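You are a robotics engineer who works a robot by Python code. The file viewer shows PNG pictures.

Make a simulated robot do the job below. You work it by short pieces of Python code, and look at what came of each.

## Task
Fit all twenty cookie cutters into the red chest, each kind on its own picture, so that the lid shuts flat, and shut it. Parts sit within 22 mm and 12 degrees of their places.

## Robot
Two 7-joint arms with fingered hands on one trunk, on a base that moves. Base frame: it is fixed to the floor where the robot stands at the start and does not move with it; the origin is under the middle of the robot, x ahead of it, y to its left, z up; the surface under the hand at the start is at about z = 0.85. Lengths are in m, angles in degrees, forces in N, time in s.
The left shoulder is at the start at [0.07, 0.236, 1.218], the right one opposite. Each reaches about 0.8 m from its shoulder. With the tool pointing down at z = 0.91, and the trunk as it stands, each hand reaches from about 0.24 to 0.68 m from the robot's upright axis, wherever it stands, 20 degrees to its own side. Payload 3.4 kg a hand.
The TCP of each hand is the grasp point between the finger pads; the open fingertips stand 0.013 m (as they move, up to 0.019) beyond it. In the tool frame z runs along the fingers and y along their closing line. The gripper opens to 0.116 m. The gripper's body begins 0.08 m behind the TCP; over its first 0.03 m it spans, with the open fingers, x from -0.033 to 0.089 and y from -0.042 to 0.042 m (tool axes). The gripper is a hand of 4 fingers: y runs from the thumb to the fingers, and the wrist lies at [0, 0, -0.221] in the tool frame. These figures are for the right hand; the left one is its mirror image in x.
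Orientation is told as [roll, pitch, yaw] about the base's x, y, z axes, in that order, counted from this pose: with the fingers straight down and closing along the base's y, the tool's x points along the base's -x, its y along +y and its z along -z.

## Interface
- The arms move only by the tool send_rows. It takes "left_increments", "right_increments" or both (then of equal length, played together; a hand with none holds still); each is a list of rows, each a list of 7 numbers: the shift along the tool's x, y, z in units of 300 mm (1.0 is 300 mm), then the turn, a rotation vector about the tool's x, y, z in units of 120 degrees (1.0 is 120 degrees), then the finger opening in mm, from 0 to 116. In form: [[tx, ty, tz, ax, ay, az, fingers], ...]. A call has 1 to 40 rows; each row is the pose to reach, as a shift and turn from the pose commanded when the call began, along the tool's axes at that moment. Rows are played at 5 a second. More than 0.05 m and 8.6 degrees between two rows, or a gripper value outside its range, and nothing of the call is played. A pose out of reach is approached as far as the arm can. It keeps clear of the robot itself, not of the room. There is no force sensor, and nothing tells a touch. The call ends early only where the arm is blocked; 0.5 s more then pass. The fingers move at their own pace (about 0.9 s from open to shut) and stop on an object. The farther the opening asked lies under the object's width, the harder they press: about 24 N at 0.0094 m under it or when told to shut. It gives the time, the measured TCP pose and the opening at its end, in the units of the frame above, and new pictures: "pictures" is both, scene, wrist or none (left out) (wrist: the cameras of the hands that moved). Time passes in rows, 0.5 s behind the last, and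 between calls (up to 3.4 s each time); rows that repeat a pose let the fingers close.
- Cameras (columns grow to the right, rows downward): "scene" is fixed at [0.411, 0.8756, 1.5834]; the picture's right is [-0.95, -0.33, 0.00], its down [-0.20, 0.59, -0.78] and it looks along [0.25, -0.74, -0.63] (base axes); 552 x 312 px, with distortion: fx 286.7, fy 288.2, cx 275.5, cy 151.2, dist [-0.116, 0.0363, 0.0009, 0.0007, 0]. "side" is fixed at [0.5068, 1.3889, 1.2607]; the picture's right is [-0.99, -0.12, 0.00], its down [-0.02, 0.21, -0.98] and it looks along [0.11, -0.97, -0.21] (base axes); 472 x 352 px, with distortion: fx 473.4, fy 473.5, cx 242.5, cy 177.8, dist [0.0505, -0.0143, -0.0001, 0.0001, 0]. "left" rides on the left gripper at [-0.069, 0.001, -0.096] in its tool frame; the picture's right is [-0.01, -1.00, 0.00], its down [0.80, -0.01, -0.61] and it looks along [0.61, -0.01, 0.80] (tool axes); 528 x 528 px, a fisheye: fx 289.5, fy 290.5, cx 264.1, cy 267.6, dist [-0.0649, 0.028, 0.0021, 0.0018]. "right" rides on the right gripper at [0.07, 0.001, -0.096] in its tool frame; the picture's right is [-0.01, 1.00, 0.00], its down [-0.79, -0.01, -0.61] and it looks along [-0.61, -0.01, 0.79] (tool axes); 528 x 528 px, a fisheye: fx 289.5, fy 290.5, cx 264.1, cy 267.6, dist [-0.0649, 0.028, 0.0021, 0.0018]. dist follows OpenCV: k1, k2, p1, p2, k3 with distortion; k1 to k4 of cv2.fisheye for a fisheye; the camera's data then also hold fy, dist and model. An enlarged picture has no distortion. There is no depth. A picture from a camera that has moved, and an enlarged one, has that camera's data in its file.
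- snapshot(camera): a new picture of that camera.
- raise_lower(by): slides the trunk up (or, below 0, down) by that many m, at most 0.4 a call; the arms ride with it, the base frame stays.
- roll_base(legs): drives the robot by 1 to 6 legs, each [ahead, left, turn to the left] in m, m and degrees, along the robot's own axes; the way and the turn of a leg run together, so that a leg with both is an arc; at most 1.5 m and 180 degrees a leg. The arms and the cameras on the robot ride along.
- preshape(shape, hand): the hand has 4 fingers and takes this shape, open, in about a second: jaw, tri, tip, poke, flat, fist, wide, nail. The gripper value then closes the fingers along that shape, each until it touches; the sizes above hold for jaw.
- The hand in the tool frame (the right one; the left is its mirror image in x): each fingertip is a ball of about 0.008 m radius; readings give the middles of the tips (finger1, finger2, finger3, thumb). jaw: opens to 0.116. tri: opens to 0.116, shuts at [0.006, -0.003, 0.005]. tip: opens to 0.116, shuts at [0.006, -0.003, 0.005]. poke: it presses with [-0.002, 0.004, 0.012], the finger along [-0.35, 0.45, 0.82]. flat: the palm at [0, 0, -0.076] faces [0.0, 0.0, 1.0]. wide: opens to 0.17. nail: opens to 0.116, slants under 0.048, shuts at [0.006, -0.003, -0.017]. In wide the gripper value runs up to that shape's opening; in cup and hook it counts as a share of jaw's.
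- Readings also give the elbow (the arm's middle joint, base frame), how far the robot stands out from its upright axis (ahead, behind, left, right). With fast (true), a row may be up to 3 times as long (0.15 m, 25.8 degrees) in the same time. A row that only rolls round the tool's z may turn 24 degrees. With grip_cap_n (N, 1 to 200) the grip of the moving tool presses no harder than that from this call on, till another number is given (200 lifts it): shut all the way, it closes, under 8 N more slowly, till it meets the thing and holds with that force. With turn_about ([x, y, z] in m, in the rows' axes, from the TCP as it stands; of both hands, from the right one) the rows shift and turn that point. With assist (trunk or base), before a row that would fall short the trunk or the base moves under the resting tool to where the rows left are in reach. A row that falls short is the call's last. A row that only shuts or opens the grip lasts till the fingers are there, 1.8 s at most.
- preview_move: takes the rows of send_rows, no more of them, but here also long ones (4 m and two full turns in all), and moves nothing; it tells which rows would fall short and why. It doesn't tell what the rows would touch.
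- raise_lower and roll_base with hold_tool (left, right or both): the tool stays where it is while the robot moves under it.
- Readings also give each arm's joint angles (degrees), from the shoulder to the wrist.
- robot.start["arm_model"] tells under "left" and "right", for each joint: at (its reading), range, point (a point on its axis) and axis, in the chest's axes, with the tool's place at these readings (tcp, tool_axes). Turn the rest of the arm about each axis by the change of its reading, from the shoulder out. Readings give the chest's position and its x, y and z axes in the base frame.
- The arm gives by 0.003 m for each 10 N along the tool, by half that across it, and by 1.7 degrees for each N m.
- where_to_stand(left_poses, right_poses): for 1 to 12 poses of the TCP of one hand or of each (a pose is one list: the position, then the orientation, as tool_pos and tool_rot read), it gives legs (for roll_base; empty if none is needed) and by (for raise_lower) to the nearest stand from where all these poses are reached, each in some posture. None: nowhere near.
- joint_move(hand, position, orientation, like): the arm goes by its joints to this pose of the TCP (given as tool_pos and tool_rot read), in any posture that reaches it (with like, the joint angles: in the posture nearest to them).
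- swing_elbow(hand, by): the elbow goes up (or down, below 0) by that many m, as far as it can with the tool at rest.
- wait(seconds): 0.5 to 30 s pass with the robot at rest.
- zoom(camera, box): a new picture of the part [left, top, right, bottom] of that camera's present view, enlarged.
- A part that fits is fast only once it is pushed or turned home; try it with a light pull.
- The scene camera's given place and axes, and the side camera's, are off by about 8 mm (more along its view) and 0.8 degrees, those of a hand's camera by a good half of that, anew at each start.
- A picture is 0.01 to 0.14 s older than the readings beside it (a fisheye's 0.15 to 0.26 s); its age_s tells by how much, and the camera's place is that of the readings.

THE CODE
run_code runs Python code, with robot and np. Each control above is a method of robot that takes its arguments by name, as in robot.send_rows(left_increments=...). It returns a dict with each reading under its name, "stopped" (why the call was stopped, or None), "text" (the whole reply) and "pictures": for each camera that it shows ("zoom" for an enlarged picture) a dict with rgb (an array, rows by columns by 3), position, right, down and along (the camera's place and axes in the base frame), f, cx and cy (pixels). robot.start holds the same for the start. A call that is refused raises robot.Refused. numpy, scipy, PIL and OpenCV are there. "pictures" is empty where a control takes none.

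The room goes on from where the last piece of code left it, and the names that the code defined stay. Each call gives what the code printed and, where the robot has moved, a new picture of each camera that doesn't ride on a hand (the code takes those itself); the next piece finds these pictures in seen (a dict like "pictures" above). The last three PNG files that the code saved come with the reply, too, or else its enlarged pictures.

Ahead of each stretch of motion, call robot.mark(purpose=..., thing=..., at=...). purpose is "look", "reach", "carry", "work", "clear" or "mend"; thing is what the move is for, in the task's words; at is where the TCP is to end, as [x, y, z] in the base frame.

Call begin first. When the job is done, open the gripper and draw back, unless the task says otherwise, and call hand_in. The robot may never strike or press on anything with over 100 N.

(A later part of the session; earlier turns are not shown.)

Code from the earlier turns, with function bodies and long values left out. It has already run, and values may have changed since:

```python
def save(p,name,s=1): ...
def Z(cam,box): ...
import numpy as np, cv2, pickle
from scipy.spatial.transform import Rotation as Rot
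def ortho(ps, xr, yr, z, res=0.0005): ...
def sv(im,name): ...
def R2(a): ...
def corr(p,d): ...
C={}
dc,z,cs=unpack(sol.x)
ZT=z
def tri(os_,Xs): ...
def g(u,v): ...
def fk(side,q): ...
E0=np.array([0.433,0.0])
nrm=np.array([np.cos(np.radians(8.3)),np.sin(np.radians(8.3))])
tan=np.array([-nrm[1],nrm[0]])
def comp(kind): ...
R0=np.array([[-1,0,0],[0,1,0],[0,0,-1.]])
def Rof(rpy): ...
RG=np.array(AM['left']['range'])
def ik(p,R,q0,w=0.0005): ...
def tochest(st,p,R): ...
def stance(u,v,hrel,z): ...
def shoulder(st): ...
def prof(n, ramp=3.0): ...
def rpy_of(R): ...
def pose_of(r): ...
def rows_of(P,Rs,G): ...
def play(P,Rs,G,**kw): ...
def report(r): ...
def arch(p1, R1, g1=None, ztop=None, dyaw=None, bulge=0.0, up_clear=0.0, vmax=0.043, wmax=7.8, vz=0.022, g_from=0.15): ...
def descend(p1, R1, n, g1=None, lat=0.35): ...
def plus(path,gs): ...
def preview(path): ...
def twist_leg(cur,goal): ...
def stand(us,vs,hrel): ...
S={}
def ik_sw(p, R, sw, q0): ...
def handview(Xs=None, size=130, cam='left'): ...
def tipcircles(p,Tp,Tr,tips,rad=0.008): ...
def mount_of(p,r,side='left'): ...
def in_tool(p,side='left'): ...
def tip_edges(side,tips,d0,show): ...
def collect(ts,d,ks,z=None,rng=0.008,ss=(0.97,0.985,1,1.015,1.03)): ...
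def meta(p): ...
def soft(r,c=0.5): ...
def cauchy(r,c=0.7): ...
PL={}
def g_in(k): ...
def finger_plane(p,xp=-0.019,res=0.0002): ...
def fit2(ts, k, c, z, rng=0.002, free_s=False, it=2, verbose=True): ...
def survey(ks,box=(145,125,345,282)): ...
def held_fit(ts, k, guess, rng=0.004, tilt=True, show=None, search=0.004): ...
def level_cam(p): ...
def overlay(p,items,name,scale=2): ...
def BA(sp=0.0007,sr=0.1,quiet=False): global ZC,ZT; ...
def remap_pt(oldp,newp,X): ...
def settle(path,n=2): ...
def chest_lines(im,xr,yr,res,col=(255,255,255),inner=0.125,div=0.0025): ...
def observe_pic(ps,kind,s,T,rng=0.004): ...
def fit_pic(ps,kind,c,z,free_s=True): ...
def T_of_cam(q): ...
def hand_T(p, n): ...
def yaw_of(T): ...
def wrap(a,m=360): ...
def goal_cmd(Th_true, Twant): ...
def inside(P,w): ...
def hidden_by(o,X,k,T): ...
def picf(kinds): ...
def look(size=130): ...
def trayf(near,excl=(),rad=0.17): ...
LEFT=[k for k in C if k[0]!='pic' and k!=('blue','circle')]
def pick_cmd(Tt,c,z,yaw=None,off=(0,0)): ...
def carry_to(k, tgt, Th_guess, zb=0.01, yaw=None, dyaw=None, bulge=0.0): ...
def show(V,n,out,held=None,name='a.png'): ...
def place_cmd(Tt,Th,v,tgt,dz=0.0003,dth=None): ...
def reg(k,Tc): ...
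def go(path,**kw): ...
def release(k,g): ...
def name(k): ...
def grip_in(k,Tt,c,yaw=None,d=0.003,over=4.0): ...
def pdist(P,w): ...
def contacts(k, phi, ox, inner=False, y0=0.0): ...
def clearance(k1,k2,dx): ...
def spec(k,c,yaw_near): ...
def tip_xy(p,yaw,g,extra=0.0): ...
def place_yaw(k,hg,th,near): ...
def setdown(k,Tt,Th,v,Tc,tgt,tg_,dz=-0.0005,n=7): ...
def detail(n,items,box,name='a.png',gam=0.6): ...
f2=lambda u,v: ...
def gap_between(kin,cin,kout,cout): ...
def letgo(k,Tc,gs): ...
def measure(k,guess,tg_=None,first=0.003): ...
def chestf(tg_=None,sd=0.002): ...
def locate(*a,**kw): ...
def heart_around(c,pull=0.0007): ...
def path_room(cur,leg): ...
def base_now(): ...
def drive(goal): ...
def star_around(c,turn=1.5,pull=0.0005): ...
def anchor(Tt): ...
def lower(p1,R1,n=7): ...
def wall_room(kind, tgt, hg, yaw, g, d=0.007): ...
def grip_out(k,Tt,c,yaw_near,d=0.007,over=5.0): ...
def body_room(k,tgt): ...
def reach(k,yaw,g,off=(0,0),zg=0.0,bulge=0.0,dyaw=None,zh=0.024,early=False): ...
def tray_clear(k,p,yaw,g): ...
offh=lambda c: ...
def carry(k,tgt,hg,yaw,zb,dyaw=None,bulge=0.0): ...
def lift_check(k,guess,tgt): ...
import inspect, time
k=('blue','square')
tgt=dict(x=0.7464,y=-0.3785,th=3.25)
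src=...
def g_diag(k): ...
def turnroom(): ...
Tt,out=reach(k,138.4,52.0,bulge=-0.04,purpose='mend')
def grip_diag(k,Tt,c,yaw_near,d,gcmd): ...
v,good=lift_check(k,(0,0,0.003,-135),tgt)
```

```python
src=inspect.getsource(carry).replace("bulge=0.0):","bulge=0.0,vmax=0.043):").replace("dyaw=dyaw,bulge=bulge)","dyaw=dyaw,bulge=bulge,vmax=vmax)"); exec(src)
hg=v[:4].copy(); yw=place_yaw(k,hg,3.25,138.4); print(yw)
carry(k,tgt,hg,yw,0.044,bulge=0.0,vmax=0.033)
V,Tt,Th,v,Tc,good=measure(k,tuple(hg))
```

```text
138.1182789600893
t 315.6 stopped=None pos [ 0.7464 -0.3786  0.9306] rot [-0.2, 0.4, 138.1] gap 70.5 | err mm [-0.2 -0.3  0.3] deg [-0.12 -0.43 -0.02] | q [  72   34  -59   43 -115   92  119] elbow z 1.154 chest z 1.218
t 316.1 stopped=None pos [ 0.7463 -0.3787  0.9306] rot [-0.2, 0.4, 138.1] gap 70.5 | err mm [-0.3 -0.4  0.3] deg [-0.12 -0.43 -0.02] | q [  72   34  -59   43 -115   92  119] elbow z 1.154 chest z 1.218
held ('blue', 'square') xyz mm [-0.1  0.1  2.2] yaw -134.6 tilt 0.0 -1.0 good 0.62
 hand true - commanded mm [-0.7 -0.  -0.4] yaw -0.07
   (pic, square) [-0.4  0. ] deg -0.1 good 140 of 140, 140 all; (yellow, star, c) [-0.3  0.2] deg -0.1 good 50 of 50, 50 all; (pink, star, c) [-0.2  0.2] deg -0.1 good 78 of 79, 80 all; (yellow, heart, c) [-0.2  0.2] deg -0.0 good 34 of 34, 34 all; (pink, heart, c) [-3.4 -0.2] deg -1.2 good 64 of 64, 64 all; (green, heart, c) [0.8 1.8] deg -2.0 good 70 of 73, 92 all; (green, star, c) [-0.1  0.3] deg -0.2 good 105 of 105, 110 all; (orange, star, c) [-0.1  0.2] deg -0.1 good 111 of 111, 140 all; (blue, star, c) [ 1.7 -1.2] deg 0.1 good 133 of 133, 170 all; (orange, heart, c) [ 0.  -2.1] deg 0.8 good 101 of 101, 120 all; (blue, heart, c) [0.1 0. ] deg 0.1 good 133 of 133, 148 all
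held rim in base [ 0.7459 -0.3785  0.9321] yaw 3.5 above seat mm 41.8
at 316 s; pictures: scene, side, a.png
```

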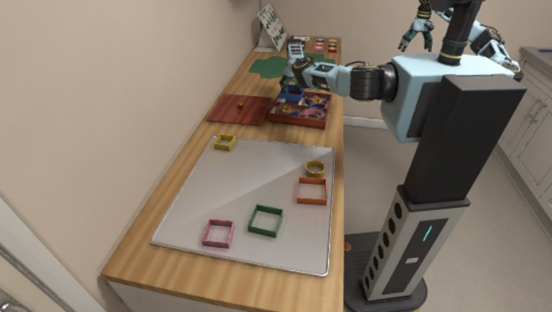

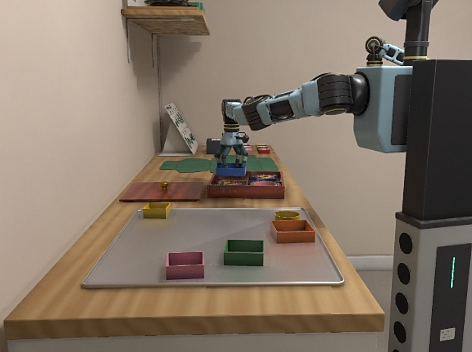

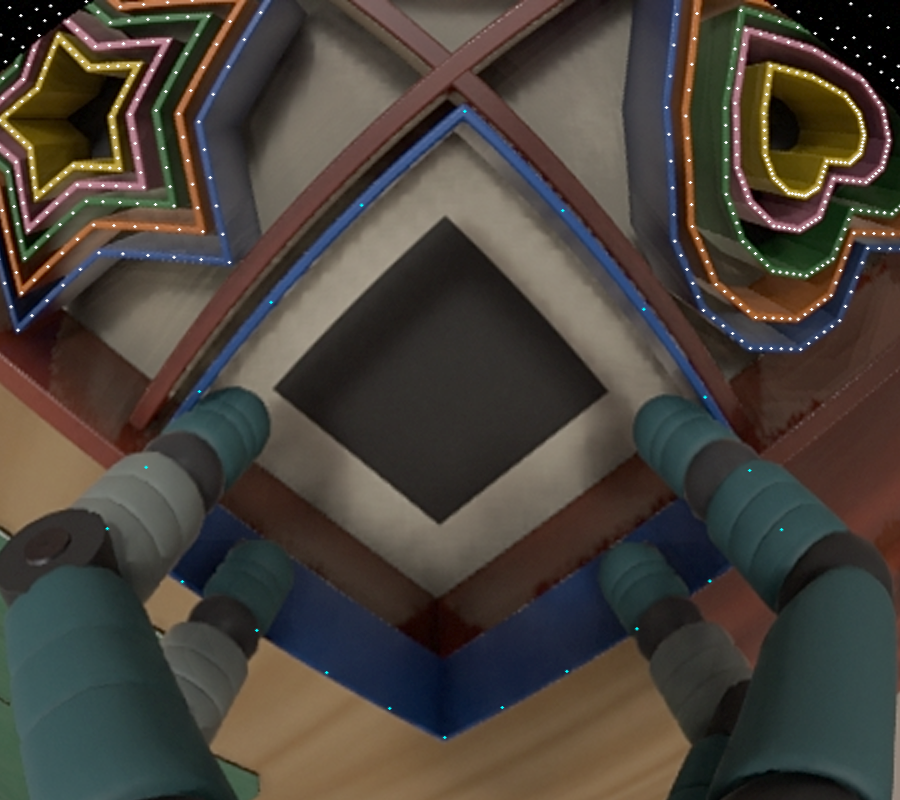

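```python
print(S['r']['left_fingertips'])
V,Tt,Th,v,Tc,good=setdown(k,Tt,Th,v,Tc,tgt,None,dz=0.0,n=7)
print(S['r']['left_fingertips'])
```

```text
[[-0.0192, 0.0427, 0.0047], [0.0186, 0.0434, 0.0053], [0.0183, -0.0434, 0.0053], [-0.0176, -0.0432, 0.0049]]
move mm [  0.7  -0.2 -41.8] turn -0.21
t 317.9 stopped=None pos [ 0.747  -0.378   0.8891] rot [-0.1, 0.1, 137.6] gap 70.0 | err mm [-0.2  0.5  0.6] deg [ 0.01 -0.14 -0.31] | q [  69   32  -60   38 -115   86  116] elbow z 1.145 chest z 1.218
t 318.4 stopped=None pos [ 0.7471 -0.3779  0.8891] rot [-0.1, 0.1, 137.6] gap 70.1 | err mm [-0.1  0.6  0.6] deg [ 0.01 -0.14 -0.31] | q [  69   32  -60   38 -115   86  116] elbow z 1.145 chest z 1.218
held ('blue', 'square') xyz mm [-0.1 -0.1  2.1] yaw -134.6 tilt 0.0 -0.8 good 0.60
 hand true - commanded mm [-0.9  0.7  0.3] yaw -0.37
   (pic, square) [-0.4  0. ] deg -0.1 good 126 of 126, 140 all; (yellow, star, c) [-0.1  0.2] deg -0.0 good 32 of 32, 50 all; (pink, star, c) [-0.2  0.2] deg -0.0 good 51 of 53, 80 all; (yellow, heart, c) [-0.   0.2] deg 0.0 good 20 of 20, 34 all; (pink, heart, c) [-3.3  0.1] deg -1.5 good 36 of 36, 64 all; (green, heart, c) [1.  2.1] deg -2.5 good 51 of 51, 92 all; (green, star, c) [-0.2  0.2] deg -0.1 good 60 of 60, 110 all; (orange, star, c) [-0.2  0.2] deg -0.1 good 75 of 75, 140 all; (blue, star, c) [ 1.6 -1.1] deg -0.0 good 90 of 90, 170 all; (orange, heart, c) [ 0.  -2.1] deg 0.7 good 68 of 68, 120 all; (blue, heart, c) [0.1 0. ] deg 0.1 good 77 of 77, 148 all
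held rim in base [ 0.7465 -0.3778  0.8908] yaw 2.9 above seat mm 0.6
off target mm [0.1 0.7] deg -0.3
[[-0.0192, 0.0427, 0.0047], [0.0186, 0.0434, 0.0053], [0.0183, -0.0434, 0.0053], [-0.0171, -0.0433, 0.0038]]
at 318 s; pictures: scene, side, a.png
```

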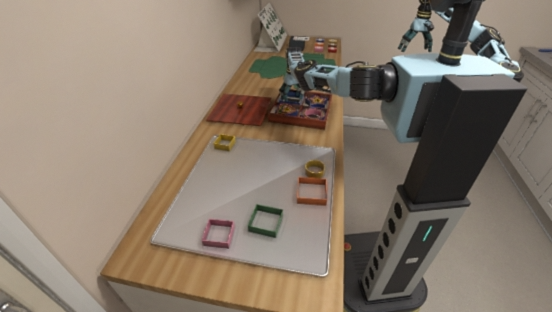

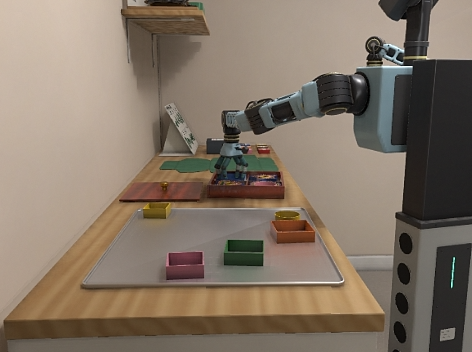

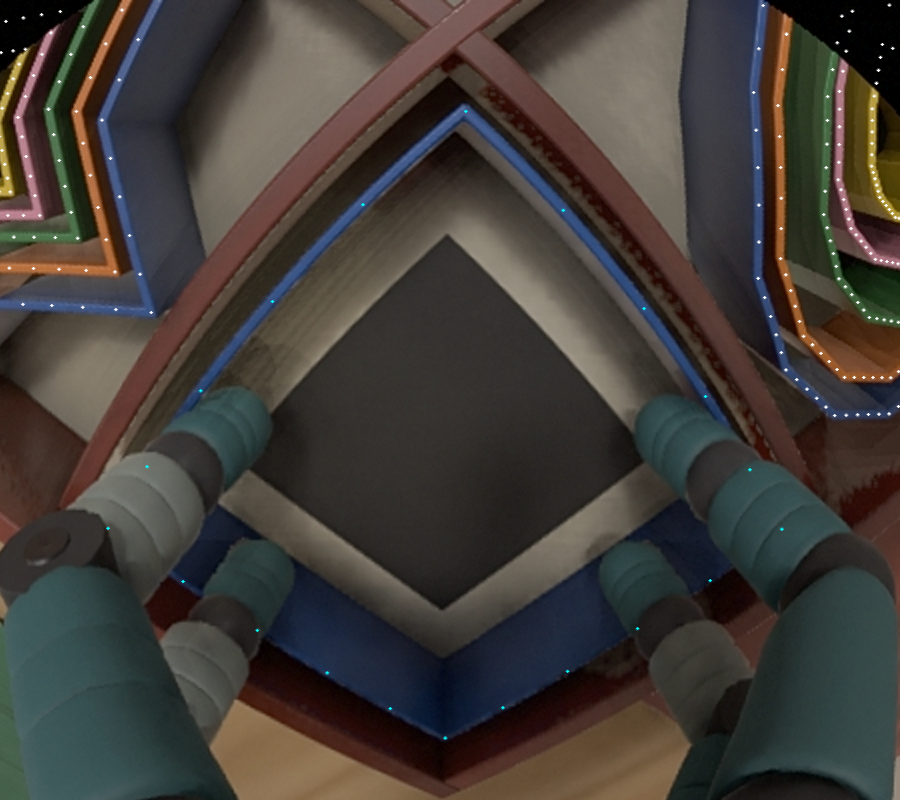

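```python
letgo(k,Tc,[64,57])
print(E0,nrm,tan)
```

```text
t 319.6 stopped=None pos [ 0.7471 -0.3778  0.8892] rot [-0.1, 0.1, 137.6] gap 56.7 | err mm [-0.1  0.7  0.7] deg [ 0.01 -0.14 -0.31] | q [  69   32  -60   38 -115   86  116] elbow z 1.145 chest z 1.218
 hand true - commanded mm [-0.8  0.8  0.3] yaw -0.36
   (pic, square) [-0.4  0. ] deg -0.1 good 112 of 113, 140 all; (yellow, star, c) [-0.1  0.2] deg 0.0 good 32 of 32, 50 all; (pink, star, c) [-0.2  0.2] deg -0.0 good 51 of 53, 80 all; (yellow, heart, c) [-0.1  0.2] deg 0.0 good 21 of 21, 34 all; (pink, heart, c) [-3.3  0. ] deg -1.6 good 36 of 36, 64 all; (green, heart, c) [0.9 2.1] deg -2.6 good 51 of 51, 92 all; (green, star, c) [-0.2  0.2] deg -0.1 good 60 of 60, 110 all; (orange, star, c) [-0.1  0.2] deg -0.1 good 75 of 75, 140 all; (blue, star, c) [ 1.6 -1.1] deg 0.0 good 90 of 90, 170 all; (orange, heart, c) [ 0.  -2.1] deg 0.6 good 68 of 68, 120 all; (blue, heart, c) [0.1 0. ] deg 0.1 good 78 of 78, 148 all; (blue, square, c) [-0.1 -0. ] deg 0.0 good 118 of 121, 204 all
rests at 0.7464 -0.3778 3.0
[0.433 0.   ] [0.98952579 0.1443562 ] [-0.1443562   0.98952579]
at 320 s; pictures: scene, side, b.png
```

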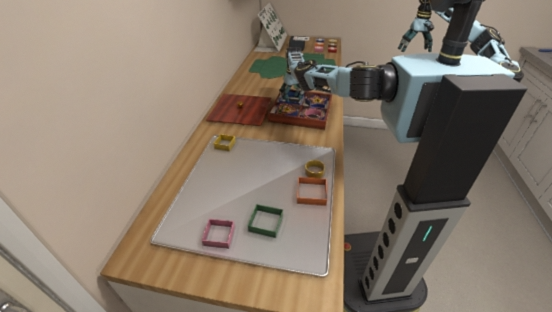

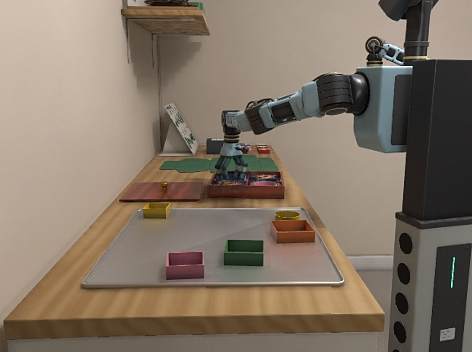

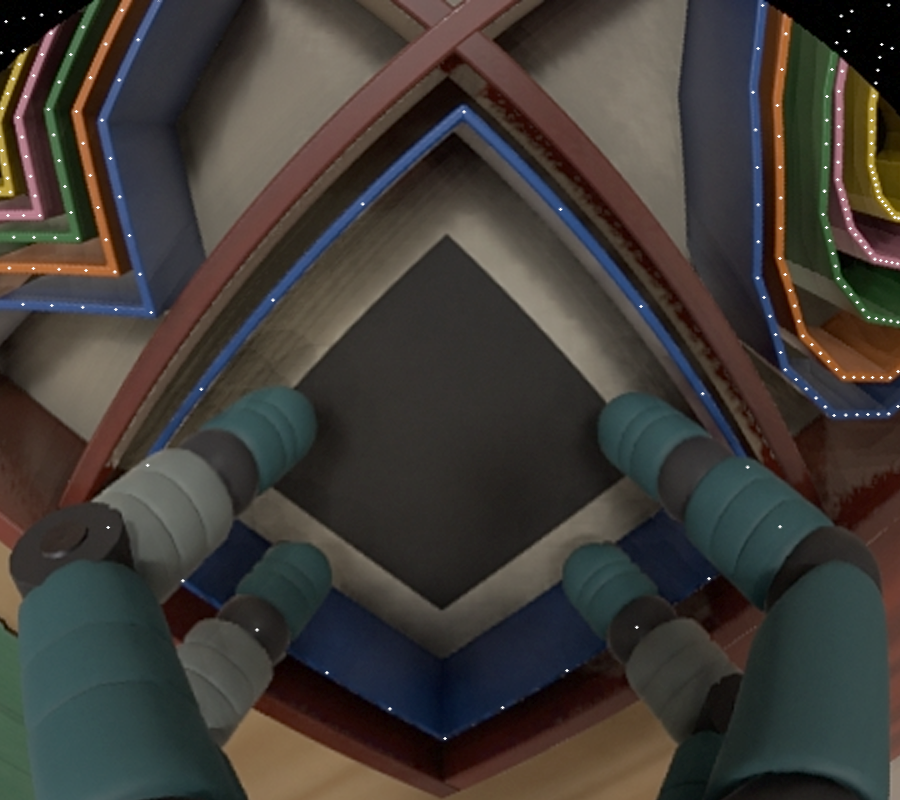

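```python
def jac(q):
    p,R,pts,axs=fk('left',q); return p,R,np.vstack([np.cross(axs,p-pts).T,axs.T]),pts
mid=RG.mean(1); half=(RG[:,1]-RG[:,0])/2
def track(st,q,P,Rs,kn=0.0,pw=2,sub=4,ref=None):
    q=np.array(q,float); Q=[q.copy()]; E=[]; p0,Ra=fk('left',q)[:2]
    for p,R in zip(P,Rs):
        pc,Rc=tochest(st,p,R); rv=Rot.from_matrix(Rc@Ra.T).as_rotvec()
        for s in range(1,sub+1):
            pt=p0+(pc-p0)*s/sub; Rt=Rot.from_rotvec(rv*s/sub).as_matrix()@Ra
            for it in range(3):
                a,B,J,_=jac(q); e=np.r_[pt-a,Rot.from_matrix(Rt@B.T).as_rotvec()]; free=np.ones(7)
                for _ in range(3):
                    Jw=J*free; Ji=Jw.T@np.linalg.inv(Jw@Jw.T+1e-5*np.eye(6)); dq=np.degrees(Ji@e)
                    if it==0 and kn:
                        u=(q-(mid if ref is None else ref))/half; dq+=(np.diag(free)-Ji@Jw)@(-kn/sub*np.sign(u)*abs(u)**(pw-1))
                    bad=((q+dq>RG[:,1]-2)|(q+dq<RG[:,0]+2))&(free>0)
                    if not bad.any(): break
                    free[bad]=0
                q=q+dq
        E.append(np.linalg.norm(fk('left',q)[0]-pc)); Q.append(q.copy()); p0,Ra=pc,Rc
    return np.array(Q),np.array(E)
def mkpath(p0,y0,p1,y1,**kw):
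    old=dict(S); S['p']=np.array(p0); S['R']=Rof([0,0,y0])
    try: P,Rs,G=arch(p1,Rof([0,0,y1]),**kw)
    finally: S.update(old)
    return P,Rs
bn=base_now(); st=(bn[0],bn[1],bn[2],1.217)
cases=[([-51,137,20,108,-69,46,108],mkpath([0.607,-0.257,0.899],93.3,[0.874,0.368,0.908],93.4,ztop=0.934,up_clear=0.024,bulge=-0.03),[66,110,-130,36,-30,66,-21]),
([68,110,-132,35,-29,66,-21],mkpath([0.873,0.369,0.903],93.4,[0.746,-0.379,0.935],93.4,ztop=0.948,up_clear=0.016,bulge=0.03),[66,30,-40,43,-132,98,70]),
([66,30,-40,43,-132,98,70],mkpath([0.746,-0.379,0.935],93.4,[0.884,0.309,0.908],138.4,ztop=0.935,bulge=-0.04),[38,111,-109,51,-24,59,30]),
([38,110,-110,51,-22,58,30],mkpath([0.884,0.309,0.9],138.4,[0.746,-0.379,0.93],138.1,ztop=0.944,up_clear=0.014,vmax=0.033),[72,34,-59,43,-115,92,119])]
for kn,pw in ((0,2),(5,2),(20,2),(5,4),(20,4),(60,6)):
    print('kn',kn,pw)
    for q0,(P,Rs),q1 in cases:
        Q,E=track(st,q0,P,Rs,kn,pw); d=abs(np.diff(Q,axis=0)).max(1)
        print('  ',Q[-1].round(0),'true',q1,'max step %.0f at row %d of %d, err %.1f'%(d.max(),d.argmax(),len(P),E.max()*1000))
```

```text
kn 0 2
   [  68.  110. -130.   36.  -32.   67.  -21.] true [66, 110, -130, 36, -30, 66, -21] max step 15 at row 7 of 23, err 0.0
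   [-64. 142.  30.  66. -50.  63.  78.] true [66, 30, -40, 43, -132, 98, 70] max step 29 at row 15 of 24, err 48.9
   [  39.  110. -110.   51.  -24.   58.   31.] true [38, 111, -109, 51, -24, 59, 30] max step 26 at row 8 of 21, err 0.0
   [-62. 145.  25.  67. -45.  60. 121.] true [72, 34, -59, 43, -115, 92, 119] max step 8 at row 16 of 28, err 50.9
kn 5 2
   [  61.  108. -132.   36.  -21.   65.  -24.] true [66, 110, -130, 36, -30, 66, -21] max step 13 at row 19 of 23, err 0.0
   [-63. 144.  28.  66. -48.  62.  77.] true [66, 30, -40, 43, -132, 98, 70] max step 14 at row 14 of 24, err 48.3
   [  38.  110. -110.   51.  -23.   58.   31.] true [38, 111, -109, 51, -24, 59, 30] max step 10 at row 8 of 21, err 0.0
   [-62. 145.  25.  67. -45.  60. 121.] true [72, 34, -59, 43, -115, 92, 119] max step 9 at row 22 of 28, err 50.8
kn 20 2
   [  50.  105. -134.   36.   -7.   64.  -28.] true [66, 110, -130, 36, -30, 66, -21] max step 13 at row 19 of 23, err 0.0
   [-63. 144.  28.  66. -47.  62.  77.] true [66, 30, -40, 43, -132, 98, 70] max step 11 at row 19 of 24, err 48.1
   [  26.  109. -107.   51.  -12.   57.   26.] true [38, 111, -109, 51, -24, 59, 30] max step 9 at row 3 of 21, err 0.0
   [-62. 145.  25.  67. -45.  61. 121.] true [72, 34, -59, 43, -115, 92, 119] max step 9 at row 22 of 28, err 51.0
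kn 5 4
   [  68.  110. -130.   36.  -32.   66.  -21.] true [66, 110, -130, 36, -30, 66, -21] max step 16 at row 7 of 23, err 0.0
   [-64. 143.  29.  66. -49.  63.  77.] true [66, 30, -40, 43, -132, 98, 70] max step 27 at row 15 of 24, err 48.6
   [  44.  111. -111.   51.  -29.   59.   33.] true [38, 111, -109, 51, -24, 59, 30] max step 11 at row 8 of 21, err 0.0
   [-62. 145.  25.  67. -45.  60. 121.] true [72, 34, -59, 43, -115, 92, 119] max step 8 at row 16 of 28, err 50.8
kn 20 4
   [  66.  110. -130.   36.  -30.   66.  -21.] true [66, 110, -130, 36, -30, 66, -21] max step 17 at row 7 of 23, err 0.0
   [-64. 143.  30.  66. -50.  63.  78.] true [66, 30, -40, 43, -132, 98, 70] max step 23 at row 15 of 24, err 48.8
   [  48.  112. -111.   51.  -32.   60.   34.] true [38, 111, -109, 51, -24, 59, 30] max step 9 at row 3 of 21, err 0.0
   [-63. 144.  27.  67. -47.  61. 121.] true [72, 34, -59, 43, -115, 92, 119] max step 9 at row 17 of 28, err 51.4
kn 60 6
   [  73.  112. -128.   36.  -40.   68.  -19.] true [66, 110, -130, 36, -30, 66, -21] max step 19 at row 7 of 23, err 0.0
   [ 79.  35. -79.  41. -99.  87.  75.] true [66, 30, -40, 43, -132, 98, 70] max step 14 at row 15 of 24, err 0.0
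   [  56.  113. -112.   51.  -41.   62.   37.] true [38, 111, -109, 51, -24, 59, 30] max step 10 at row 0 of 21, err 0.0
   [-64. 142.  30.  67. -51.  62. 123.] true [72, 34, -59, 43, -115, 92, 119] max step 10 at row 17 of 28, err 52.2
at 320 s; pictures: none, as the robot has not moved
```

```python
q_now=np.array(S['r']['left_joint angles']); sq=np.array([0.7464,-0.3778]); ci=np.array([0.608,-0.2575])
def carried(st0,st1,p,yaw):
    Rz=R2(st1[2]-st0[2]); return np.r_[Rz@(np.array(p[:2])-st0[:2])+st1[:2],p[2]],yaw+st1[2]-st0[2]
def autobulge(st,p0,p1,rmin=0.33):
    sh=np.array(st[:2])+R2(st[2])@[0.071,0.236]; p0=np.array(p0[:2]); p1=np.array(p1[:2]); d=p1-p0; nb=np.array([-d[1],d[0]])/np.linalg.norm(d)
    sg=np.sign(((p0+p1)/2-sh)@nb); s=np.linspace(0,1,41)[:,None]; need=min(rmin,np.linalg.norm(p0-sh)-0.005,np.linalg.norm(p1-sh)-0.005)
    for b in np.arange(0,0.2,0.01):
        if np.linalg.norm(p0+d*s+nb*sg*b*4*s*(1-s)-sh,axis=1).min()>need: return sg*b
    return sg*0.2
def runseq(st,q,p,yaw,seq,rmin=0.30):
    res=[]
    for (xy,z,y1) in seq:
        P,Rs=mkpath(p,yaw,np.r_[xy,z],y1,ztop=0.945,bulge=autobulge(st,p,xy,rmin))
        Q,E=track(st,q,P,Rs,sub=2); d=abs(np.diff(Q,axis=0)).max(); mg=np.minimum(Q-RG[:,0],RG[:,1]-Q)
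        res.append((Q[-1].round().astype(int).tolist(),round(d),round(mg.min()),int(mg.min(0).argmin())+1,round(E.max()*1000))); q=Q[-1]; p=np.r_[xy,z]; yaw=y1
    return res,q
XY=lambda k:np.array([C[k]['x'],C[k]['y']])
seq=[(XY(('orange','square')),0.885,147.5),(sq,0.89,138),(XY(('green','square')),0.885,138.5),(sq,0.89,138),(XY(('yellow','circle')),0.885,138),(ci,0.89,138)]
t0=time.time()
for u,v_,h in [(-0.12,-0.02,-55),(-0.09,-0.09,-55),(-0.05,-0.11,-60),(-0.10,-0.06,-45),(-0.05,-0.11,-75),(-0.09,-0.09,-70)]:
    s1=np.r_[stand(u,v_,h),1.217]; p,yaw=carried(np.array(st),s1,[0.747,-0.378,0.93],138)
    q=track(st,q_now,[np.array([0.747,-0.378,0.93])],[Rof([0,0,138])])[0][-1]
    print((u,v_,h),'room',path_room(bn,twist_leg(bn,s1[:3])).min(),'hand after drive',p.round(2))
    for r_ in runseq(s1,q,p,yaw,seq)[0]: print('    ',r_)
print(time.time()-t0)
```

```text
(-0.12, -0.02, -55) room 0.025 hand after drive [ 0.79 -0.34  0.93]
     ([51, 142, -87, 135, -85, 55, 97], 39, 5, 2, 144)
     ([62, 24, -42, 43, -132, 93, 102], 42, 2, 2, 4)
     ([60, 124, -119, 65, -44, 54, 16], 24, 10, 6, 0)
     ([-63, 144, 29, 77, -53, 56, 112], 25, 3, 2, 77)
     ([27, 138, -92, 137, -89, 26, 92], 17, 3, 2, 73)
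     ([27, 55, -32, 110, -120, 100, 130], 23, 4, 4, 0)
(-0.09, -0.09, -55) room 0.025 hand after drive [ 0.83 -0.4   0.93]
     ([-36, 125, -96, 115, -104, -42, 119], 108, 5, 1, 123)
     ([-64, 145, 24, 80, -51, 50, 112], 49, 2, 2, 115)
     ([74, 124, -130, 49, -43, 61, 3], 15, 2, 2, 6)
     ([-61, 143, 24, 83, -53, 50, 113], 14, 4, 2, 21)
     ([11, 140, -101, 134, 140, -7, -144], 178, 2, 2, 173)
     ([21, 78, -39, 126, 71, -84, -42], 53, 2, 2, 70)
(-0.05, -0.11, -60) room 0.025 hand after drive [ 0.84 -0.45  0.93]
     ([-9, 122, -122, 116, 71, 37, -67], 93, 2, 2, 180)
     ([36, 50, -34, 91, 59, -99, -59], 105, 3, 2, 123)
     ([92, 145, -113, 56, 101, -71, -170], 25, 2, 7, 9)
     ([-56, 145, 13, 91, 132, -42, -64], 16, 2, 2, 7)
     ([54, 145, -87, 139, 96, -56, -87], 27, 2, 2, 185)
     ([5, 89, -29, 135, 72, -74, -32], 37, 2, 2, 181)
(-0.1, -0.06, -45) room 0.025 hand after drive [ 0.86 -0.29  0.93]
     ([-25, 134, -87, 119, -120, -26, 130], 61, 2, 2, 87)
     ([-59, 145, 32, 91, 121, -54, -63], 261, 2, 2, 131)
     ([62, 117, -116, 58, 133, -58, -170], 20, 2, 2, 76)
     ([55, 26, -47, 66, 51, -98, -71], 16, 2, 7, 0)
     ([25, 138, -92, 136, 92, -24, -99], 25, 3, 2, 0)
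     ([23, 52, -34, 120, 57, -102, -50], 29, 4, 4, 1)
(-0.05, -0.11, -75) room 0.025 hand after drive [ 0.74 -0.56  0.93]
     ([-30, 104, -121, 116, 91, 59, -72], 124, 4, 2, 187)
     ([31, 70, -36, 91, 73, -87, -53], 153, 2, 2, 89)
     ([27, 143, -110, 126, 108, -19, -100], 46, 4, 2, 295)
     ([22, 63, -21, 91, 65, -93, -56], 47, 4, 2, 275)
     ([49, 145, -88, 134, 101, -53, -80], 67, 2, 2, 232)
     ([82, 104, -107, 135, 73, -72, -31], 26, 2, 2, 227)
(-0.09, -0.09, -70) room 0.025 hand after drive [ 0.73 -0.51  0.93]
     ([11, 134, -107, 129, 145, -3, -126], 207, 3, 2, 136)
     ([37, 55, -30, 77, 61, -95, -65], 25, 3, 2, 64)
     ([87, 145, -121, 50, 114, -67, -170], 25, 2, 7, 6)
     ([-58, 145, 0, 77, 154, -44, -81], 14, 2, 2, 4)
     ([11, 140, -115, 134, 47, 8, -46], 92, 2, 2, 57)
     ([60, 96, -83, 126, 79, -70, -38], 81, -4, 4, 170)
3.4662322998046875
at 320 s; pictures: none, as the robot has not moved
```

```python
def selfmotion(q,step=6.0,n=120):
    p,R=fk('left',q)[:2]; outq=[np.array(q,float)]
    for sg in (1,-1):
        qq=np.array(q,float); prev=None; L=[]
        for i in range(n):
            _,_,J,_=jac(qq); nv=np.linalg.svd(J)[2][-1]
            if prev is None: nv=nv*np.sign(nv[np.argmax(abs(nv))])*sg
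            elif nv@prev<0: nv=-nv
            prev=nv; qq=qq+nv*step
            for it in range(2):
                a,B,J,_=jac(qq); qq=qq+np.degrees(np.linalg.pinv(J)@np.r_[p-a,Rot.from_matrix(R@B.T).as_rotvec()])
            if (qq>RG[:,1]-2).any() or (qq<RG[:,0]+2).any(): break
            L.append(qq.copy())
        outq=outq+L if sg==1 else L[::-1]+outq
    return np.array(outq)
def postures(st,p,yaw,step=15):
    pc,Rc=tochest(st,p,Rof([0,0,yaw])); sols=[]
    for q0 in ([66,30,-40,60,-130,95,100],[40,110,-110,60,-25,60,30],[-40,135,10,90,-60,50,100],[100,60,0,110,-90,70,0],[90,90,-90,110,-90,70,0]):
        q,e=ik(pc,Rc,np.array(q0,float))
        if e<1 and q[5]>0 and not any(abs(s-q).max(1).min()<step*1.5 for s in sols): sols.append(selfmotion(q,step))
    return np.vstack(sols) if sols else np.zeros((0,7))
def carry_ok(st,q,p0,y0,p1,y1,b):
    P,Rs=mkpath(np.r_[p0,0.9],y0,np.r_[p1,0.93],y1,ztop=0.945,bulge=b,vmax=0.035); P=P+[np.r_[p1,0.89]]; Rs=Rs+[Rs[-1]]
    Q,E=track(st,q,P,Rs,sub=1); mg=np.minimum(Q-RG[:,0],RG[:,1]-Q)
    return Q,E.max()*1000,abs(np.diff(Q[:-1],axis=0)).max(),mg.min()
t0=time.time()
for u,v_,h in [(-0.12,-0.02,-55),(-0.09,-0.09,-55),(-0.05,-0.11,-60),(-0.16,-0.06,-35),(-0.05,-0.11,-75)]:
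    s1=np.r_[stand(u,v_,h),1.217]; print((u,v_,h),'room',path_room(s1[:3],[0,0,0])[0])
    for kk,y0,p1 in ((('orange','square'),147.5,sq),(('green','square'),138.5,sq),(('yellow','circle'),138,ci)):
        QS=postures(s1,np.r_[XY(kk),0.9],y0,20); b=autobulge(s1,XY(kk),p1,0.30); ok=[]
        for q in QS:
            Q,e,d,m=carry_ok(s1,q,XY(kk),y0,p1,138,b)
            if e<1: ok.append((round(m),round(d),q.round().astype(int).tolist(),Q[-1].round().astype(int).tolist()))
        print('  ',kk,'bulge',b,len(QS),'ok',len(ok)); 
        for o in sorted(ok,reverse=True)[:2]: print('       ',o)
print(time.time()-t0)
```

```text
(-0.12, -0.02, -55) room 0.099
   ('orange', 'square') bulge 0.06 12 ok 0
   ('green', 'square') bulge 0.0 18 ok 8
        (12, 10, [69, 128, -114, 67, -58, 60, 22], [65, 27, -53, 43, -123, 90, 104])
        (10, 10, [80, 132, -112, 67, -71, 66, 25], [72, 30, -72, 43, -107, 84, 106])
   ('yellow', 'circle') bulge 0.02 11 ok 4
        (3, 20, [30, 141, -92, 138, -85, 29, 88], [24, 52, -29, 110, -122, 102, 128])
        (3, 18, [17, 141, -86, 138, -77, 19, 84], [29, 56, -35, 110, -118, 98, 131])
(-0.09, -0.09, -55) room 0.069
   ('orange', 'square') bulge 0.05 10 ok 0
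   ('green', 'square') bulge 0.0 19 ok 4
        (7, 10, [80, 129, -120, 50, -58, 66, 8], [51, 45, -48, 77, -119, 95, 115])
        (5, 44, [108, 136, -99, 50, -102, 84, 11], [48, 43, -42, 77, -123, 97, 114])
   ('yellow', 'circle') bulge 0.05 12 ok 0
(-0.05, -0.11, -60) room 0.037
   ('orange', 'square') bulge 0.09 9 ok 0
   ('green', 'square') bulge 0.01 11 ok 5
        (2, 32, [59, 126, -145, 54, -11, 55, -13], [-56, 145, 13, 91, -48, 42, 116])
        (2, 15, [87, 143, -115, 54, -72, 70, 7], [-56, 145, 13, 91, -48, 43, 116])
   ('yellow', 'circle') bulge 0.08 8 ok 0
(-0.16, -0.06, -35) room 0.098
   ('orange', 'square') bulge 0.0 15 ok 6
        (14, 11, [66, 132, -100, 111, -84, 58, 59], [74, 16, -77, 42, -107, 84, 100])
        (14, 11, [51, 131, -95, 111, -76, 50, 57], [69, 14, -63, 42, -119, 89, 98])
   ('green', 'square') bulge 0.0 23 ok 13
        (29, 12, [79, 94, -117, 33, -57, 71, 8], [79, 16, -90, 42, -95, 80, 101])
        (23, 12, [64, 94, -105, 33, -53, 70, 7], [74, 16, -78, 42, -106, 84, 100])
   ('yellow', 'circle') bulge 0.03 13 ok 13
        (15, 8, [47, 126, -86, 126, -88, 50, 75], [50, 53, -62, 109, -113, 92, 124])
        (15, 7, [92, 130, -110, 126, -103, 76, 72], [90, 55, -109, 109, -96, 72, 129])
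(-0.05, -0.11, -75) room 0.056
   ('orange', 'square') bulge 0.09 9 ok 9
        (15, 8, [153, 73, 55, 117, 88, 60, -71], [108, -6, 132, 91, 67, 53, 45])
        (12, 7, [138, 76, 67, 117, 91, 64, -71], [106, -8, 128, 91, 71, 56, 44])
   ('green', 'square') bulge 0.01 12 ok 8
        (14, 11, [134, 109, 45, 54, 102, 84, -43], [109, -5, 133, 91, 65, 52, 46])
        (12, 10, [124, 107, 61, 54, 95, 81, -43], [106, -8, 128, 91, 71, 56, 44])
   ('yellow', 'circle') bulge 0.08 17 ok 8
        (3, 51, [66, 43, 125, 138, 115, 91, -72], [126, -13, 143, 135, 91, 36, 9])
        (3, 17, [108, 55, 100, 138, 102, 65, -80], [127, -11, 144, 135, 90, 35, 9])
26.2268967628479
at 320 s; pictures: none, as the robot has not moved
```

```python
t0=time.time()
for u,v_,h in [(-0.16,-0.05,-35),(-0.15,-0.04,-35),(-0.16,-0.04,-30),(-0.14,-0.04,-40),(-0.18,-0.05,-25),(-0.14,-0.05,-30)]:
    s1=np.r_[stand(u,v_,h),1.217]; p,yaw=carried(np.array(st),s1,[0.747,-0.378,0.93],138)
    q=track(st,q_now,[np.array([0.747,-0.378,0.93])],[Rof([0,0,138])])[0][-1]
    print((u,v_,h),'room',path_room(bn,twist_leg(bn,s1[:3])).min(),path_room(s1[:3],[0,0,0])[0],'hand after drive',p.round(2),round(yaw))
    for r_ in runseq(s1,q,p,yaw,seq,0.33)[0]: print('    ',r_)
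kk=('pink','square')
for u,v_,h,z in [(-0.04,0.04,-65,1.217),(-0.05,0.04,-55,1.217),(-0.07,0.04,-50,1.217),(-0.07,0.04,-50,1.15),(-0.09,0.04,-45,1.15),(-0.04,0.03,-60,1.217)]:
    s1=np.r_[stand(u,v_,h),z]; QS=postures(s1,np.r_[XY(kk),0.885],147.5,15); ok=[]
    for q in QS:
        Q,e,d,m=carry_ok(s1,q,XY(kk),147.5,sq,138,0.0)
        if e<1: ok.append((round(m),round(d),q.round().astype(int).tolist(),Q[-1].round().astype(int).tolist()))
    print((u,v_,h,z),'room',path_room(s1[:3],[0,0,0])[0],len(QS),'ok',len(ok))
    for o in sorted(ok,reverse=True)[:3]: print('       ',o)
print(time.time()-t0)
```

```text
(-0.16, -0.05, -35) room 0.025 0.098 hand after drive [ 0.83 -0.19  0.93] 178
     ([48, 128, -96, 111, -76, 46, 60], 12, 15, 2, 0)
     ([70, 11, -63, 37, -119, 88, 97], 12, 16, 6, 0)
     ([44, 94, -91, 37, -47, 66, 9], 13, 16, 6, 0)
     ([70, 11, -61, 37, -121, 88, 96], 13, 15, 6, 0)
     ([35, 124, -80, 126, -87, 43, 79], 15, 13, 4, 0)
     ([44, 48, -53, 107, -118, 97, 122], 13, 13, 4, 0)
(-0.15, -0.04, -35) room 0.025 0.088 hand after drive [ 0.83 -0.18  0.93] 178
     ([48, 130, -96, 115, -78, 45, 63], 12, 14, 2, 0)
     ([70, 10, -64, 37, -119, 88, 98], 11, 16, 6, 0)
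     ([46, 100, -93, 48, -50, 63, 13], 13, 16, 6, 0)
     ([70, 9, -62, 37, -122, 88, 98], 12, 14, 6, 0)
     ([34, 125, -79, 129, -89, 43, 82], 15, 11, 4, 0)
     ([44, 46, -54, 108, -119, 98, 124], 13, 11, 4, 0)
(-0.16, -0.04, -30) room 0.025 0.087 hand after drive [ 0.83 -0.13  0.93] 183
     ([45, 125, -90, 113, -79, 47, 63], 12, 19, 2, 0)
     ([72, 2, -65, 30, -120, 86, 95], 13, 15, 6, 0)
     ([39, 93, -77, 43, -59, 67, 14], 14, 15, 6, 0)
     ([72, 2, -63, 30, -122, 87, 94], 13, 14, 6, 0)
     ([33, 120, -74, 127, -90, 47, 81], 16, 13, 6, 0)
     ([46, 42, -57, 106, -120, 99, 122], 13, 12, 6, 0)
(-0.14, -0.04, -40) room 0.025 0.089 hand after drive [ 0.83 -0.23  0.93] 173
     ([50, 135, -101, 116, -78, 43, 62], 12, 8, 2, 0)
     ([69, 17, -62, 43, -119, 89, 102], 10, 11, 2, 0)
     ([55, 106, -106, 52, -48, 61, 13], 12, 16, 6, 0)
     ([67, 16, -59, 43, -122, 90, 101], 11, 15, 6, 0)
     ([34, 129, -84, 131, -89, 39, 83], 14, 9, 4, 0)
     ([41, 50, -51, 110, -118, 98, 126], 14, 9, 4, 0)
(-0.18, -0.05, -25) room 0.025 0.094 hand after drive [ 0.82 -0.1   0.93] 188
     ([43, 118, -83, 107, -78, 51, 61], 12, 20, 6, 0)
     ([76, -8, -65, 14, -119, 83, 86], 16, 10, 4, 1)
     ([50, 73, -55, 17, -89, 79, 5], 17, 12, 4, 0)
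     ([75, -8, -61, 14, -123, 83, 86], 15, 10, 4, 1)
     ([28, 114, -66, 122, -88, 50, 77], 19, 11, 6, 0)
     ([46, 37, -55, 103, -122, 101, 117], 13, 9, 6, 0)
(-0.14, -0.05, -30) room 0.025 0.067 hand after drive [ 0.85 -0.14  0.93] 183
     ([47, 128, -93, 115, -79, 45, 60], 13, 16, 2, 0)
     ([68, 10, -65, 48, -120, 90, 103], 10, 15, 6, 0)
     ([43, 97, -85, 48, -55, 64, 13], 11, 15, 6, 0)
     ([67, 10, -63, 48, -122, 91, 102], 11, 13, 6, 0)
     ([34, 123, -78, 130, -91, 44, 80], 13, 10, 4, 0)
     ([44, 44, -56, 111, -120, 99, 125], 12, 10, 4, 0)
(-0.04, 0.04, -65, 1.217) room 0.034 29 ok 15
        (8, 11, [88, 126, -124, 42, -61, 68, 24], [67, 28, -58, 44, -119, 89, 116])
        (7, 22, [82, 123, -129, 42, -49, 65, 22], [61, 23, -39, 44, -135, 94, 112])
        (7, 11, [151, 89, 64, 42, 62, 68, -11], [96, -8, 138, 44, 49, 64, 81])
(-0.05, 0.04, -55, 1.217) room 0.029 24 ok 11
        (18, 12, [97, 114, -124, 36, -70, 72, 23], [75, 20, -80, 40, -103, 83, 115])
        (18, 12, [90, 112, -127, 36, -58, 69, 22], [71, 18, -67, 40, -114, 87, 114])
        (17, 12, [105, 116, -119, 36, -81, 75, 24], [80, 20, -92, 40, -92, 79, 116])
(-0.07, 0.04, -50, 1.217) room 0.04 0 ok 0
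(-0.07, 0.04, -50, 1.15) room 0.04 27 ok 11
        (19, 12, [104, 107, -106, 30, -90, 85, 23], [87, 15, -94, 38, -88, 85, 113])
        (19, 12, [94, 106, -106, 30, -79, 83, 22], [84, 15, -83, 38, -98, 88, 112])
        (14, 12, [83, 105, -107, 30, -69, 80, 22], [80, 15, -72, 38, -108, 92, 112])
(-0.09, 0.04, -45, 1.15) room 0.05 0 ok 0
(-0.04, 0.03, -60, 1.217) room 0.027 19 ok 10
        (12, 12, [91, 119, -126, 36, -61, 70, 21], [67, 27, -62, 50, -117, 89, 118])
        (11, 12, [97, 121, -120, 36, -72, 73, 23], [73, 29, -77, 50, -104, 84, 120])
        (10, 12, [103, 123, -115, 36, -84, 76, 23], [80, 29, -93, 50, -92, 79, 120])
20.136677742004395
at 320 s; pictures: none, as the robot has not moved
```

```python
PL['blue','square','c']['new']=False
P,Rs,G=descend(S['p']+[0,0,0.045],S['R'],4); go((P,Rs,G))
k=('orange','square'); robot.mark(purpose='reach',thing=name(k),at=[C[k]['x'],C[k]['y'],ZT])
N3=stand(-0.14,-0.045,-35); drive(N3)
bn=base_now(); st=(bn[0],bn[1],bn[2],1.217)
b=autobulge(st,S['p'],XY(k),0.33); print(b, runseq(np.array(st),np.array(S['r']['left_joint angles']),S['p'],yaw_of(S['R']@R0.T),seq,0.33)[0])
Tt,out=reach(k,147.5,35.0,bulge=b,early=True); print(out[k])
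```

```text
t 320.9 stopped=None pos [ 0.748  -0.3787  0.9338] rot [-0.1, 0.1, 137.6] gap 56.9 | err mm [ 0.8 -0.2  0.3] deg [ 0.01 -0.14 -0.31] | q [  72   34  -60   43 -115   92  118] elbow z 1.160 chest z 1.218
leg [ 0.185 -0.216 39.86 ] least room 0.025
base [  0.133  -0.244 -26.89 ] off goal [ 0.002 -0.001 -0.19 ] shoulder u,v -0.138 -0.047 room 0.077
t 323.6 stopped=None pos [ 0.8498 -0.1855  0.9342] rot [-0.2, 0.1, 177.3] gap 56.9 | err mm [1.9 1.4 0.7] deg [ 0.2  -0.11 -0.28] | q [  72   34  -60   43 -115   92  118] elbow z 1.158 chest z 1.218
-0.0 [([49, 132, -98, 116, -78, 44, 61], 13, 11, 2, 0), ([68, 14, -64, 47, -119, 90, 103], 10, 14, 2, 0), ([49, 102, -98, 50, -50, 62, 12], 11, 16, 6, 0), ([67, 14, -61, 47, -121, 90, 102], 11, 14, 6, 0), ([35, 127, -82, 131, -90, 41, 81], 14, 9, 4, 0), ([43, 48, -54, 111, -118, 98, 126], 12, 10, 4, 0)]
t 328.0 stopped=None pos [0.5118 0.2059 0.9091] rot [-0.2, 0.0, 147.3] gap 33.5 | err mm [3.  2.6 1.7] deg [ 0.17 -0.11 -0.2 ] | q [ 48 136 -94 117 -76  47  59] elbow z 1.331 chest z 1.218
t 328.5 stopped=None pos [0.5119 0.2059 0.909 ] rot [-0.2, 0.0, 147.3] gap 33.5 | err mm [3.1 2.6 1.6] deg [ 0.17 -0.11 -0.2 ] | q [ 48 136 -94 117 -76  47  59] elbow z 1.331 chest z 1.218
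 hand true - commanded mm [1.6 2.  1.7] yaw -0.17
   (orange, square) [ 0.  -0.1] deg -0.1 good 135 of 135, 184 all; (yellow, circle) [0. 0.] deg 0.0 good 8 of 8, 96 all
[[-0.0191, 0.0262, 0.005], [0.0189, 0.0256, 0.0057], [0.0194, -0.025, 0.0053], [-0.0184, -0.0243, 0.005]]
{'x': np.float64(0.5088328336289495), 'y': np.float64(0.20311304943093236), 'th': np.float64(12.419233499150295)}
at 328 s; pictures: scene, side, a.png
```

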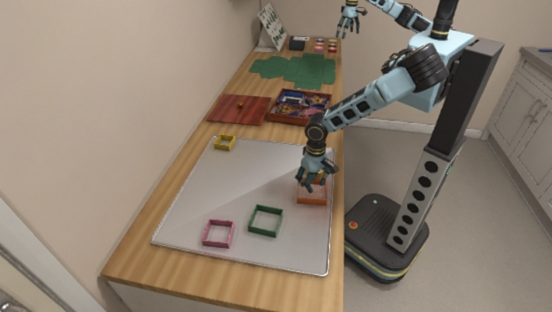

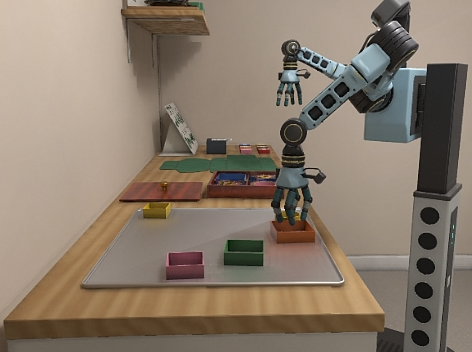

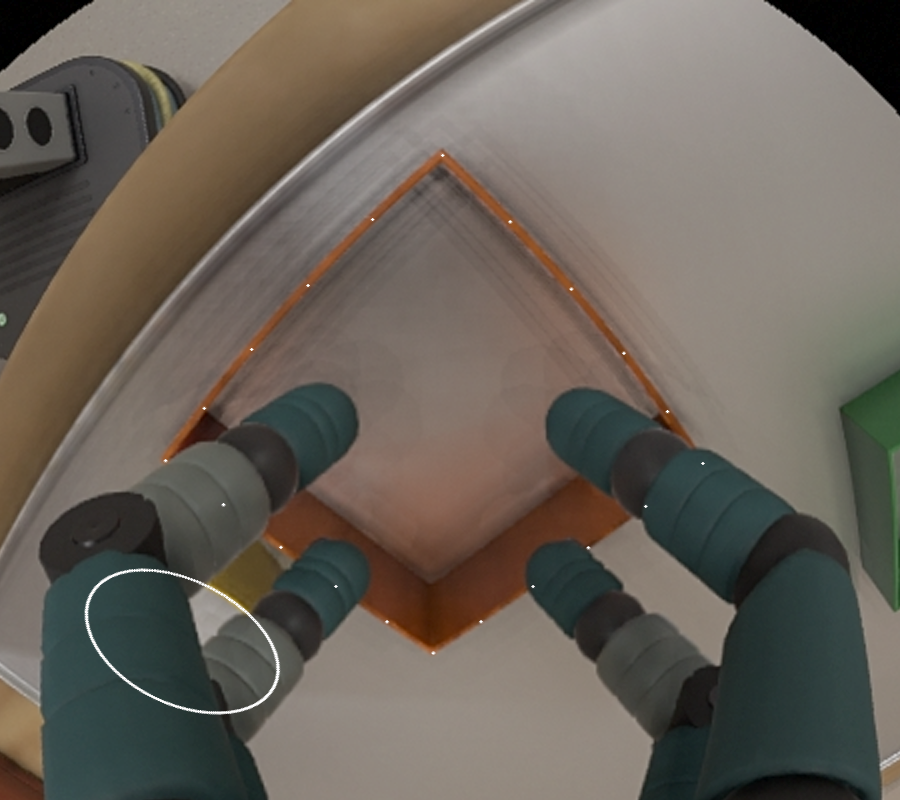

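```python
def model_carry(k,yw,p1=sq,b=0.0):
    bn=base_now(); s1=np.r_[bn,S['r']['chest position'][2]]; q=np.array(S['r']['left_joint angles'])
    y0=yaw_of(S['R']@R0.T); q=track(s1,q,[np.r_[XY(k),0.881],np.r_[XY(k),0.9]],[S['R']]*2)[0][-1]
    Q,e,d,m=carry_ok(s1,q,XY(k),y0,p1,yw,b); print('model carry: err %.1f step %.0f margin %.0f end'%(e,d,m),Q[-1].round()); return e,d,m
e,d_,m=model_carry(k,138); assert e<1 and m>5
bl=PL['blue','square','c']; tgt=dict(x=bl['x'],y=bl['y'],th=bl['th'])
grip_diag(k,Tt,out[k],147.5,0.008,59.0)
v,good=lift_check(k,(0,0,0.002,-135),tgt); print(S['r']['left_fingertips'])
assert good>0.4 and v[2]>-0.002
hg=v[:4].copy(); yw=place_yaw(k,hg,tgt['th'],138); print(yw)
carry(k,tgt,hg,yw,0.042,vmax=0.038)
V,Tt,Th,v,Tc,good=measure(k,tuple(hg),('blue','square','c'))
```

```text
model carry: err 0.0 step 10 margin 10 end [  67.   13.  -60.   45. -123.   90.  101.]
t 335.0 stopped=None pos [0.5109 0.205  0.8814] rot [-0.2, 0.1, 147.3] gap 53.5 | err mm [3.7 3.9 2.7] deg [ 0.11 -0.19 -0.29] | q [ 49 131 -98 116 -79  43  62] elbow z 1.321 chest z 1.217
expected under 56.1 [[-0.0189, 0.0341, 0.0038], [0.0193, 0.0341, 0.0047], [0.0189, -0.0335, 0.0042], [-0.0176, -0.0353, 0.0055]]
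t 336.1 stopped=None pos [0.5094 0.2055 0.8991] rot [-0.2, -0.1, 147.3] gap 53.8 | err mm [2.2 4.4 0.4] deg [ 0.22 -0.02 -0.29] | q [ 48 134 -96 117 -77  46  60] elbow z 1.327 chest z 1.217
held ('orange', 'square') xyz mm [ 0.1 -0.1  2.5] yaw -134.8 tilt 0.3 -0.9 good 0.61
[[-0.0189, 0.0341, 0.0038], [0.0193, 0.0329, 0.0044], [0.0188, -0.035, 0.0045], [-0.0181, -0.0362, 0.0049]]
137.76105929885372
t 342.4 stopped=None pos [ 0.7453 -0.3758  0.9307] rot [-0.2, -0.1, 137.6] gap 59.5 | err mm [-1.1  2.2  0.9] deg [ 0.22 -0.06 -0.16] | q [  70   16  -60   53 -120   96  104] elbow z 1.137 chest z 1.220
t 342.9 stopped=None pos [ 0.7453 -0.3758  0.9306] rot [-0.2, -0.2, 137.6] gap 59.5 | err mm [-1.1  2.2  0.8] deg [ 0.28  0.01 -0.16] | q [  70   16  -60   53 -120   96  104] elbow z 1.137 chest z 1.220
held ('orange', 'square') xyz mm [ 8.9 -1.4  1.8] yaw -134.2 tilt 0.1 0.4 good 0.33
 hand true - commanded mm [-1.9  2.5  0.1] yaw -0.33
   (pic, square) [-0.4 -0. ] deg -0.1 good 134 of 134, 140 all; (blue, circle, c) [-0.1  0.1] deg -0.0 good 2 of 2, 96 all; (yellow, star, c) [-0.2  0.2] deg 0.0 good 50 of 50, 50 all; (pink, star, c) [-0.2  0.2] deg -0.0 good 79 of 79, 80 all; (yellow, heart, c) [-0.2  0.2] deg 0.0 good 34 of 34, 34 all; (pink, heart, c) [-3.3 -0.2] deg -1.0 good 64 of 64, 64 all; (green, heart, c) [0.8 1.8] deg -1.7 good 76 of 80, 92 all; (green, star, c) [-0.1  0.3] deg -0.2 good 107 of 107, 110 all; (orange, star, c) [-0.1  0.3] deg -0.1 good 130 of 130, 140 all; (blue, star, c) [ 1.7 -1.2] deg 0.1 good 136 of 136, 170 all; (orange, heart, c) [-0.  -2.2] deg 0.9 good 97 of 97, 120 all; (blue, heart, c) [ 0.1 -0. ] deg 0.1 good 136 of 136, 148 all; (blue, square, c) [-0. -0.] deg 0.1 good 90 of 92, 204 all
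held rim in base [ 0.7389 -0.3685  0.9317] yaw 3.2 above seat mm 41.4
at 343 s; pictures: scene, side, a.png
```

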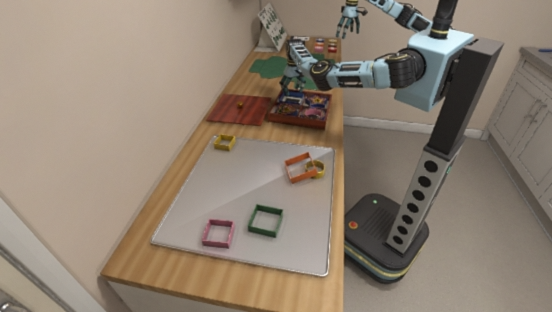

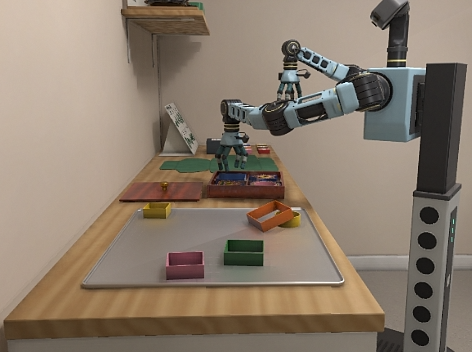

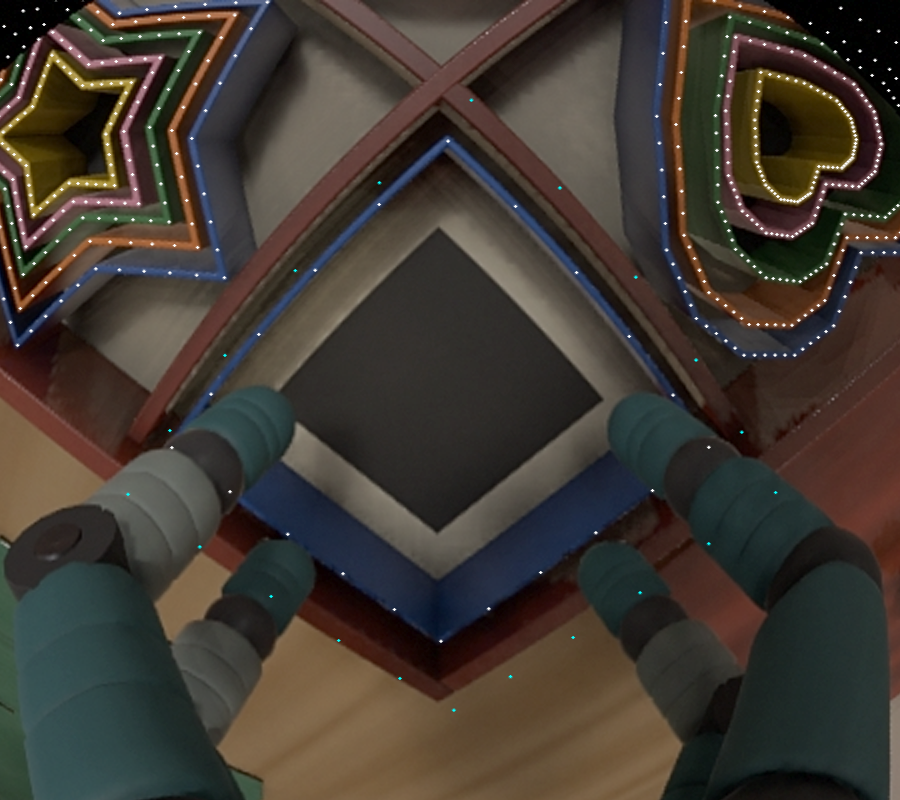

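```python
zs=Z('scene',[270,140,342,196]); save(zs,'a.png',2)
zd=Z('side',[232,180,322,246]); save(zd,'b.png',2)
print(zs['rgb'].shape,zd['rgb'].shape)
o=ortho([corr(zs,dc['scene'])],(0.45,0.65),(0.02,0.22),ZT,res=0.00025); sv(o,'c.png')
```

```text
(315, 552, 3) (351, 472, 3)
at 343 s; pictures: a.png, b.png, c.png
```

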